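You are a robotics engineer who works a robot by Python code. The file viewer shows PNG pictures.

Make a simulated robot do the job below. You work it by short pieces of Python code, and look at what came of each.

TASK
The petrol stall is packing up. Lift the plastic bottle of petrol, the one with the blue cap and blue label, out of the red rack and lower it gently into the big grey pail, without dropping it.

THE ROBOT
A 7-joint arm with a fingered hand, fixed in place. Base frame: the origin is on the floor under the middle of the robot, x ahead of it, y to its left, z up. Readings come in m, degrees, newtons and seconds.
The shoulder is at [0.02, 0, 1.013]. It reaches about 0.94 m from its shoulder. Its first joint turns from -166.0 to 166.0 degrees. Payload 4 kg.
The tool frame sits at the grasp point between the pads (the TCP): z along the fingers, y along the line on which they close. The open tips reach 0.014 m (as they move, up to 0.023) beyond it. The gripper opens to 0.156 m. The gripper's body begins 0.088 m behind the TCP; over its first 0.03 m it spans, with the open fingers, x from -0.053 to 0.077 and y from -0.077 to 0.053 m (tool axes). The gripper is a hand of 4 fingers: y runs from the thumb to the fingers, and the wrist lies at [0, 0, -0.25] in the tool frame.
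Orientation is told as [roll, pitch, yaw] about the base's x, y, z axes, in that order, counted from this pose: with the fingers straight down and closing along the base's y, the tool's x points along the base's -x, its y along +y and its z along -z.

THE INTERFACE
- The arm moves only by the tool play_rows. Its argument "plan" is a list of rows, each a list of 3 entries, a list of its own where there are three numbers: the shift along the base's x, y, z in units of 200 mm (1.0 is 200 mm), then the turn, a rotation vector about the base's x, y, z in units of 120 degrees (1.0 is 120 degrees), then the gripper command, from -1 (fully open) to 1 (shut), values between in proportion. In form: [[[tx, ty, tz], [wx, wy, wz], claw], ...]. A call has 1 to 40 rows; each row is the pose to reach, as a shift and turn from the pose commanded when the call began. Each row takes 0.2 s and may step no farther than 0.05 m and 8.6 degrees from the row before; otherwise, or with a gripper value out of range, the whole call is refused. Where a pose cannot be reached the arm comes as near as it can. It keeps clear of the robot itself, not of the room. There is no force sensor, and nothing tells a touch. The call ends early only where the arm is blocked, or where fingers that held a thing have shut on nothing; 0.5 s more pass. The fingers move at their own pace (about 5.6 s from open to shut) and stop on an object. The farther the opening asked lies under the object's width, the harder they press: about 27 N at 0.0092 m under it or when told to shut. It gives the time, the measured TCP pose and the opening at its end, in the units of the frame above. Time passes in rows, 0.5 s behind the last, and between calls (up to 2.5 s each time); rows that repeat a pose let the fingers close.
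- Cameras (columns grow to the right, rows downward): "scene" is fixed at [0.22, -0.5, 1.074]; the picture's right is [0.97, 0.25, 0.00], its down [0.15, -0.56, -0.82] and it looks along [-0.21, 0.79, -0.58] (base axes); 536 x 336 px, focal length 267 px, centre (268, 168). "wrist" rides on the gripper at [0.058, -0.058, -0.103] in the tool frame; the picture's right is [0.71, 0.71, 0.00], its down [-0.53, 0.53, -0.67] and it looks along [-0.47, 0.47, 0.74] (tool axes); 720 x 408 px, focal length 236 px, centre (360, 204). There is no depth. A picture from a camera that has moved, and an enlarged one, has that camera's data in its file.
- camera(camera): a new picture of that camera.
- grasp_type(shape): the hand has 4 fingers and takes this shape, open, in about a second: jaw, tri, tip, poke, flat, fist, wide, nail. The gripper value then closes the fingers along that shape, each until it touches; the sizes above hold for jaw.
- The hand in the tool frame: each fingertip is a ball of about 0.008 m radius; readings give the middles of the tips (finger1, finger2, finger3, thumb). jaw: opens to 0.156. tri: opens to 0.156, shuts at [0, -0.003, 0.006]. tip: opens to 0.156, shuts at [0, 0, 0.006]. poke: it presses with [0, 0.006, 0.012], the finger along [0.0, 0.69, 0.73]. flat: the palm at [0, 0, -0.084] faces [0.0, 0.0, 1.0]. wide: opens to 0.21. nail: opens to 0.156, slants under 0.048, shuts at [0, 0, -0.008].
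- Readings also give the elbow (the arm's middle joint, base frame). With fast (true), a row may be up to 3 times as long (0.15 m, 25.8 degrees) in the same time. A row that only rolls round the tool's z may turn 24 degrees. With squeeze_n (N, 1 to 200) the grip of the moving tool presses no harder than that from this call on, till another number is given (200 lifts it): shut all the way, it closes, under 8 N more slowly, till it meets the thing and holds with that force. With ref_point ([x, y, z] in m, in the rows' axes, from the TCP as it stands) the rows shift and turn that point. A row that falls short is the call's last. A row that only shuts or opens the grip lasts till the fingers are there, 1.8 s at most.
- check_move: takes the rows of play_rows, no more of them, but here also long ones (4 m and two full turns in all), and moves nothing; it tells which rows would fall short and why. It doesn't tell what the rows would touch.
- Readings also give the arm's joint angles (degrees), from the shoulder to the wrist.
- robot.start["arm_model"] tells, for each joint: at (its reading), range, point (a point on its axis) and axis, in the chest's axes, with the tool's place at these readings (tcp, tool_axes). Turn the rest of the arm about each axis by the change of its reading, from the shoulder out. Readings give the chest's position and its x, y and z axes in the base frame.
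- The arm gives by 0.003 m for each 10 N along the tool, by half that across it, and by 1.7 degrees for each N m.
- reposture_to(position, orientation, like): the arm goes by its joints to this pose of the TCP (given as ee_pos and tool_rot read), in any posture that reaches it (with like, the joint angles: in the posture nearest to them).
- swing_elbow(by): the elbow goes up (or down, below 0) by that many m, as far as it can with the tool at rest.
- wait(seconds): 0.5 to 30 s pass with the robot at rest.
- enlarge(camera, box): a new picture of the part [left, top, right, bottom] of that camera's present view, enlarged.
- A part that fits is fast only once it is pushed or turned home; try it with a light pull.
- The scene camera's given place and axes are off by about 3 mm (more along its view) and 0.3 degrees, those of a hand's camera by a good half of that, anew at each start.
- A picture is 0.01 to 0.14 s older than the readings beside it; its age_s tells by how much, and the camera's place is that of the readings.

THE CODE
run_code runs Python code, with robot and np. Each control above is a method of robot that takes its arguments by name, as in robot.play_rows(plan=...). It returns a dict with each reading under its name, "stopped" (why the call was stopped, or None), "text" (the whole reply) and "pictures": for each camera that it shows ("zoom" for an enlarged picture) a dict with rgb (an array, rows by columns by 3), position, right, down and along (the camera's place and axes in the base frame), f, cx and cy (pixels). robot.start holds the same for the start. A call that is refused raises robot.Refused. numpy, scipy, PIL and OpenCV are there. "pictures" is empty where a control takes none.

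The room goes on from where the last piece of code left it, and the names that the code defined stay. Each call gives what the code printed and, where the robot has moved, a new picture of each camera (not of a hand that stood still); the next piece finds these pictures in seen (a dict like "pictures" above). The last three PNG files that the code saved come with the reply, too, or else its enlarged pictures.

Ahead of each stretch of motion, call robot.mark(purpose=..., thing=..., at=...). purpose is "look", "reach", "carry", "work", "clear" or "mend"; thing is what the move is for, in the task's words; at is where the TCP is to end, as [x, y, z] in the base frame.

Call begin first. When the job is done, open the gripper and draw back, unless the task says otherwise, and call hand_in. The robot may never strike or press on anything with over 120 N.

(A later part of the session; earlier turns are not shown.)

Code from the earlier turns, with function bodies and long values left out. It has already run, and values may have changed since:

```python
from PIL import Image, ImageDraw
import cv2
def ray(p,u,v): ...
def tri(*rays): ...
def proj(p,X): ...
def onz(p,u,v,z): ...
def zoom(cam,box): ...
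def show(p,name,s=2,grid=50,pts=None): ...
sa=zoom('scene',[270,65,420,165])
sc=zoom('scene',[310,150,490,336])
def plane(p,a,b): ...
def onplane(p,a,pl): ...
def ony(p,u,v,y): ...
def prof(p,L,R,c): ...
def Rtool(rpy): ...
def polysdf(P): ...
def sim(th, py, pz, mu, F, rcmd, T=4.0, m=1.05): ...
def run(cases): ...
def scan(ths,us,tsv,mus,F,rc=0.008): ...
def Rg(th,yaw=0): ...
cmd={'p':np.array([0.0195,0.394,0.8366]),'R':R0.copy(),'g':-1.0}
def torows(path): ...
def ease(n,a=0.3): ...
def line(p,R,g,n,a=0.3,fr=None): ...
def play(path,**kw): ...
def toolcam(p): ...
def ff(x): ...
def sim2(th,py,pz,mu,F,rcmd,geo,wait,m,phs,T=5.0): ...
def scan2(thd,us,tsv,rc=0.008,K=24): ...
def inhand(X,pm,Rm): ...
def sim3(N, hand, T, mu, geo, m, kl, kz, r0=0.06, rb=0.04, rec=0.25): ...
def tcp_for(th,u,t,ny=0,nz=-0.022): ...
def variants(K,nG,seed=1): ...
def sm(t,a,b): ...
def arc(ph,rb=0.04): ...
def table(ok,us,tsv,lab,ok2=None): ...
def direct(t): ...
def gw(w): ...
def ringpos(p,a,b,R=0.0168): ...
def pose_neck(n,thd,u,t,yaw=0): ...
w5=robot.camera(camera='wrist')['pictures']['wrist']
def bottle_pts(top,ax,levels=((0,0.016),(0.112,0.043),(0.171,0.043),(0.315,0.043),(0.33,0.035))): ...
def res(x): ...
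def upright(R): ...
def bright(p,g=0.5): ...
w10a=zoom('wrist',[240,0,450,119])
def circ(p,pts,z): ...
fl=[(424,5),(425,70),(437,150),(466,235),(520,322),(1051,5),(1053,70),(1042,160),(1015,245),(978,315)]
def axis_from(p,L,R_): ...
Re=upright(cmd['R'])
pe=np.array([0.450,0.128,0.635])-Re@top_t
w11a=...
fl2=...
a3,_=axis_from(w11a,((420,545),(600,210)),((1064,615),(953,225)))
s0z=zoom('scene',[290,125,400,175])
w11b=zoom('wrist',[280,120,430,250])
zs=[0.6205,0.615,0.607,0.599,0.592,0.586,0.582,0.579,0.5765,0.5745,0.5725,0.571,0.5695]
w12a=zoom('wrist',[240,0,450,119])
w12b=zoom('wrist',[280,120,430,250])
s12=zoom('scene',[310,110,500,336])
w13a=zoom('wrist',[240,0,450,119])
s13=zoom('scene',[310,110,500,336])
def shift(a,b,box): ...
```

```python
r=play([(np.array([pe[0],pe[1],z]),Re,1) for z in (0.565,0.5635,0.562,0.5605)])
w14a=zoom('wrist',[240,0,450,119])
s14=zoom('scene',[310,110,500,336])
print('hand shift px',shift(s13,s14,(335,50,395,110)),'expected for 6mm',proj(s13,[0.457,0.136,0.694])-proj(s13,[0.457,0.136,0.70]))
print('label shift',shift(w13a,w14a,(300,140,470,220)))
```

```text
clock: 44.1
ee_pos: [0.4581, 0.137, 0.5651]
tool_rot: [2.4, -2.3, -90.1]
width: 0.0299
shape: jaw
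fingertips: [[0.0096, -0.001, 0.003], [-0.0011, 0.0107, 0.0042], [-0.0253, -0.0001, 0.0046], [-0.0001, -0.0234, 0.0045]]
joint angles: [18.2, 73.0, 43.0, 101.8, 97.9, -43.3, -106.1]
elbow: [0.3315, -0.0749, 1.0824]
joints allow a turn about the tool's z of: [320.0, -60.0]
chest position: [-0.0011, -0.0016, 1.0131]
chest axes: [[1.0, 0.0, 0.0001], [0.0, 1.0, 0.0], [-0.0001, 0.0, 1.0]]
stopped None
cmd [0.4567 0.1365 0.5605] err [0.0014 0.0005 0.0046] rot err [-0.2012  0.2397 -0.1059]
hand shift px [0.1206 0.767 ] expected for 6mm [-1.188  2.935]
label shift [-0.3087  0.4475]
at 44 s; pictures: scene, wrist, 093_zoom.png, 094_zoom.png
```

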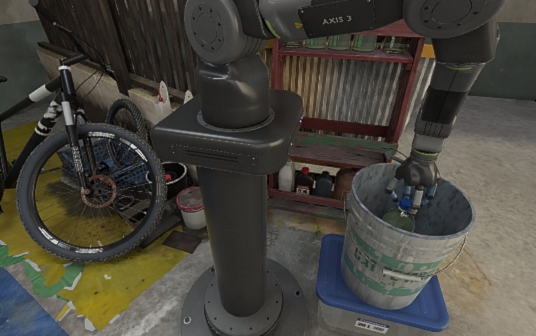

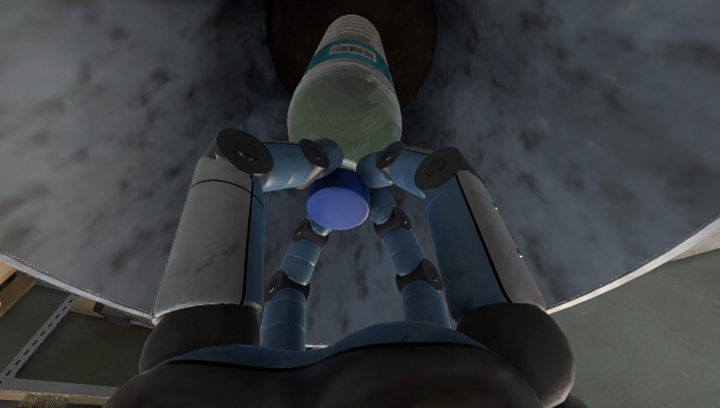

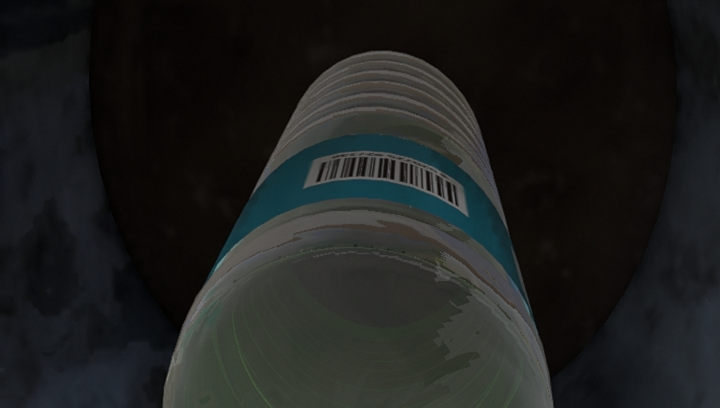

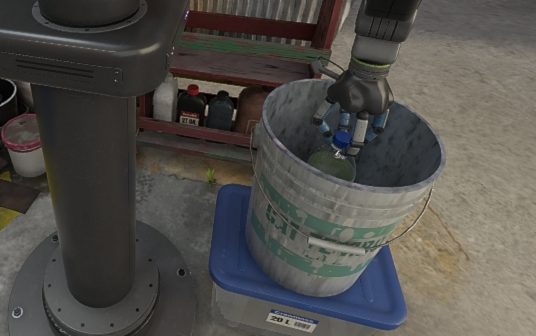

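```python
robot.mark(purpose='clear',thing='plastic bottle of petrol',at=[0.45,0.135,0.80])
p1=np.array([pe[0],pe[1],0.5635])
r=play([(p1,Re,gw(0.10))]*2)
if r['width']>0.075:
    if r['stopped']: cmd['p']=np.array(r['ee_pos']);cmd['R']=Rtool(r['tool_rot'])
    wrel=robot.camera(camera='wrist')['pictures']['wrist'];show(bright(wrel,0.7),'wrel.png')
    r=play(line([0.455,0.135,0.80],Re,-1,11,a=0.4))
w15=zoom('wrist',[220,0,500,158]);show(bright(w15,0.7),'w15.png')
s15=zoom('scene',[310,110,500,336]);show(s15,'s15.png')
```

```text
clock: 45.2
ee_pos: [0.4584, 0.1376, 0.5637]
tool_rot: [2.4, -2.3, -90.1]
width: 0.0625
shape: jaw
fingertips: [[0.033, -0.0009, 0.0064], [-0.0013, 0.0328, 0.0053], [-0.0415, 0.0001, 0.0057], [0.0003, -0.0416, 0.0055]]
joint angles: [18.0, 73.2, 42.8, 101.7, 97.8, -43.2, -106.0]
elbow: [0.33, -0.0761, 1.0826]
joints allow a turn about the tool's z of: [320.0, -60.0]
chest position: [-0.001, -0.0016, 1.0131]
chest axes: [[1.0, 0.0, 0.0], [0.0, 1.0, 0.0], [0.0, 0.0, 1.0]]
stopped None
cmd [0.4567 0.1365 0.5635] err [0.0017 0.0011 0.0002] rot err [-0.2012  0.2397 -0.1059]
at 45 s; pictures: scene, wrist, w15.png, s15.png
```

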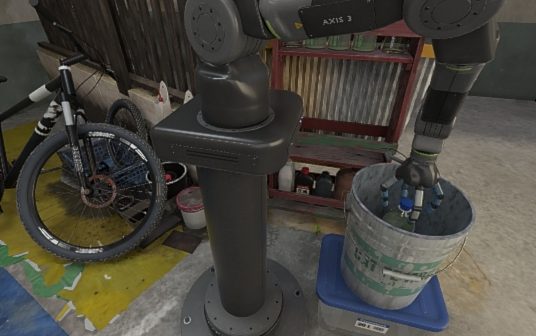

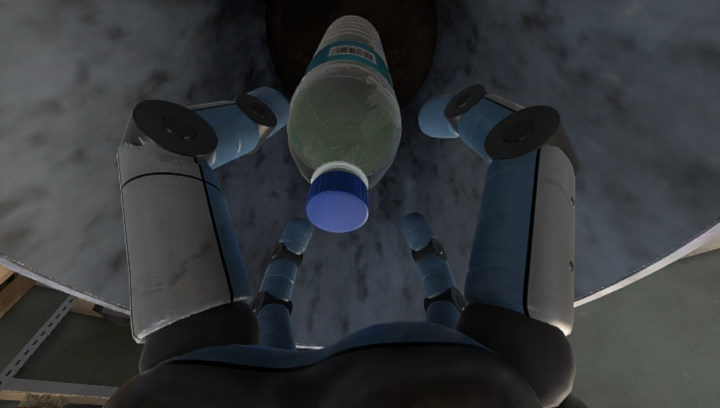

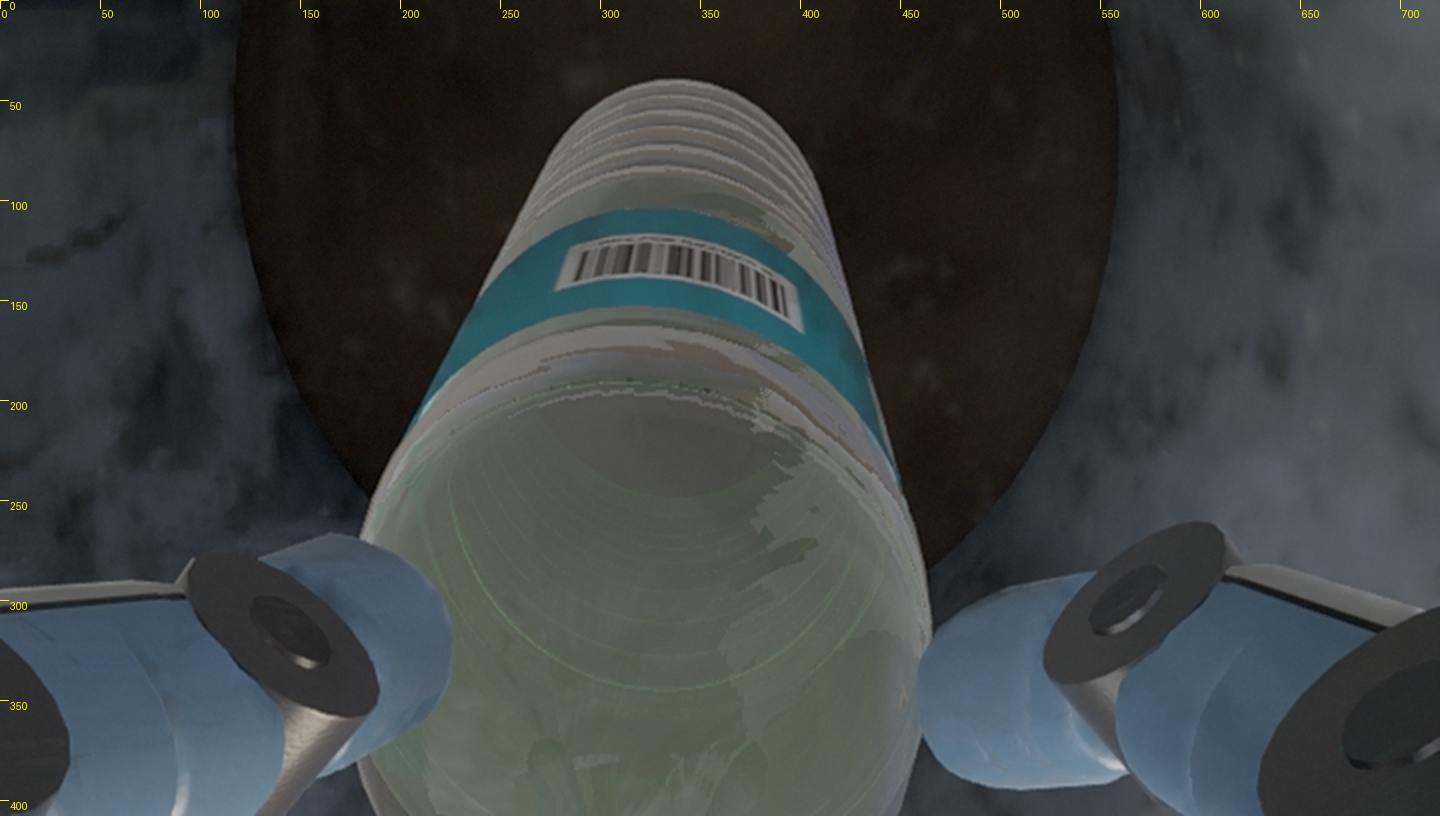

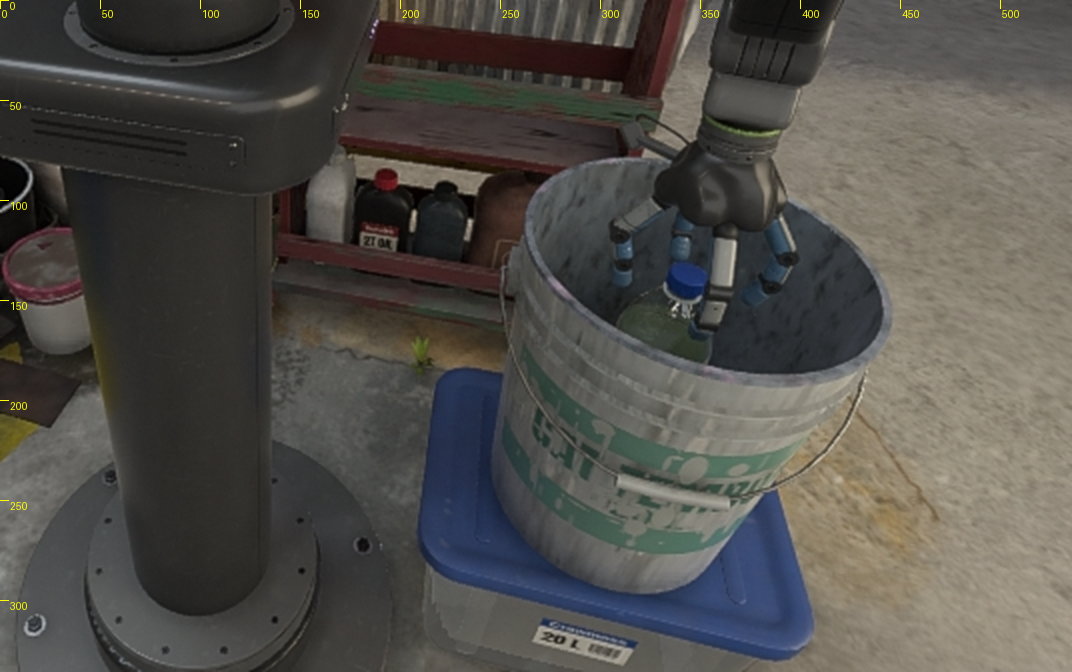

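```python
robot.mark(purpose='clear',thing='plastic bottle of petrol',at=[0.455,0.135,0.80])
r=play(line([0.455,0.135,0.80],Re,-1,11,a=0.4))
w16=zoom('wrist',[200,0,520,180]);show(bright(w16,0.7),'w16.png')
s16=zoom('scene',[310,150,490,336]);show(s16,'s16.png')
print('pail shift px',shift(sc,s16,(190,170,380,300)))
```

```text
clock: 48.2
ee_pos: [0.4546, 0.1355, 0.801]
tool_rot: [2.5, -2.1, -90.1]
width: 0.1547
shape: jaw
fingertips: [[0.0864, 0.0005, 0.006], [-0.0002, 0.0863, 0.0076], [-0.0855, -0.0005, 0.0059], [0.0003, -0.0854, 0.0059]]
joint angles: [34.5, 48.4, 67.5, 111.7, 122.6, -59.8, -119.7]
elbow: [0.246, -0.114, 1.2189]
joints allow a turn about the tool's z of: [320.0, -60.0]
chest position: [-0.001, -0.0016, 1.0131]
chest axes: [[1.0, 0.0, 0.0], [0.0, 1.0, 0.0], [0.0, 0.0, 1.0]]
stopped None
cmd [0.455 0.135 0.8  ] err [-0.0004  0.0005  0.001 ] rot err [-0.0013  0.1396 -0.1018]
pail shift px [-0.0813  0.0771]
at 48 s; pictures: scene, wrist, w16.png, s16.png
```

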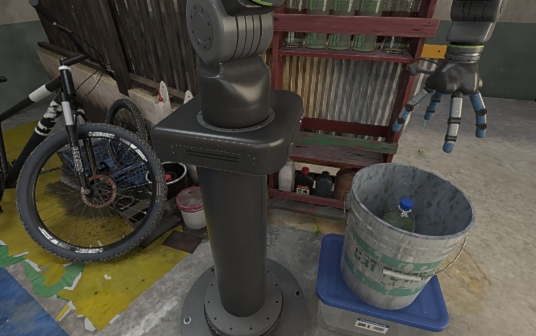

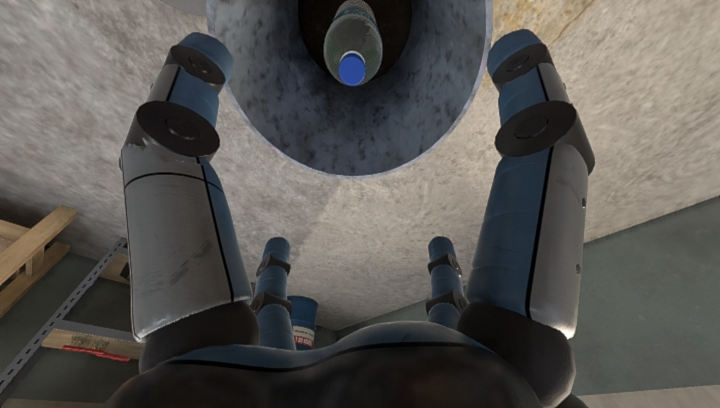

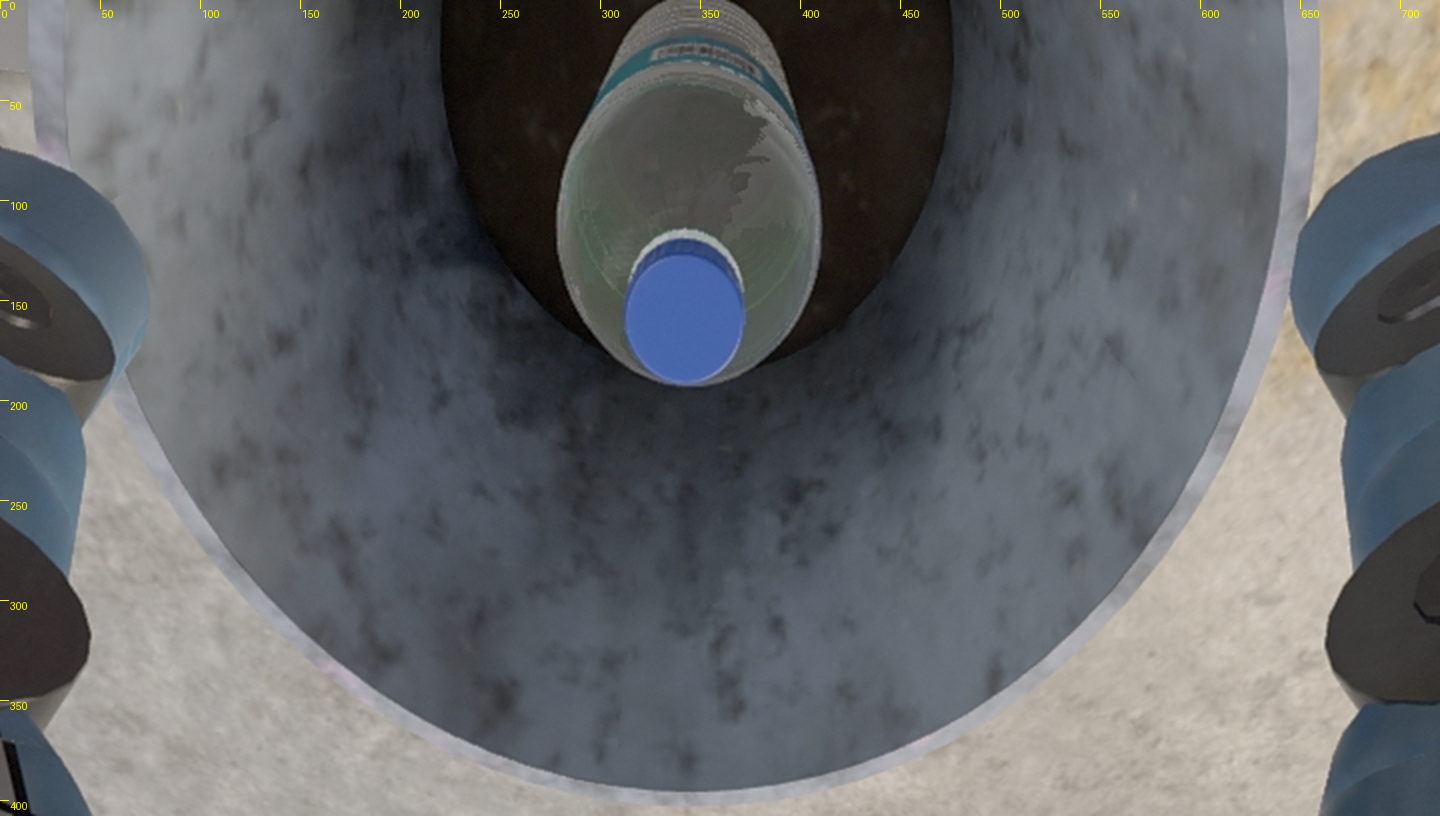

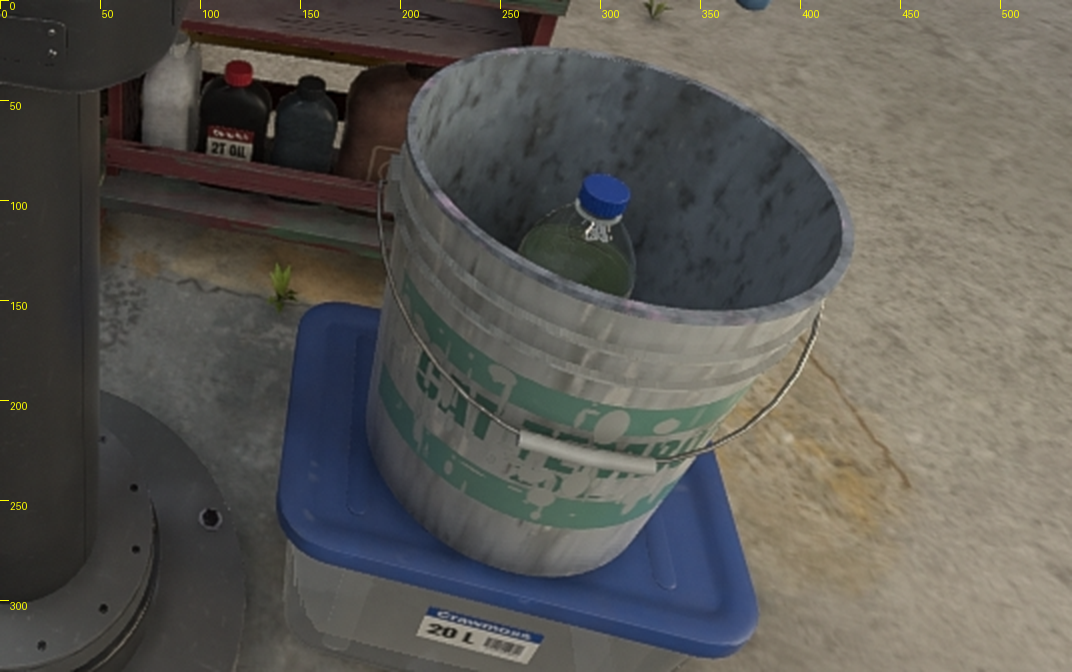

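Request:
hand_in()

```text
Handed in.
```

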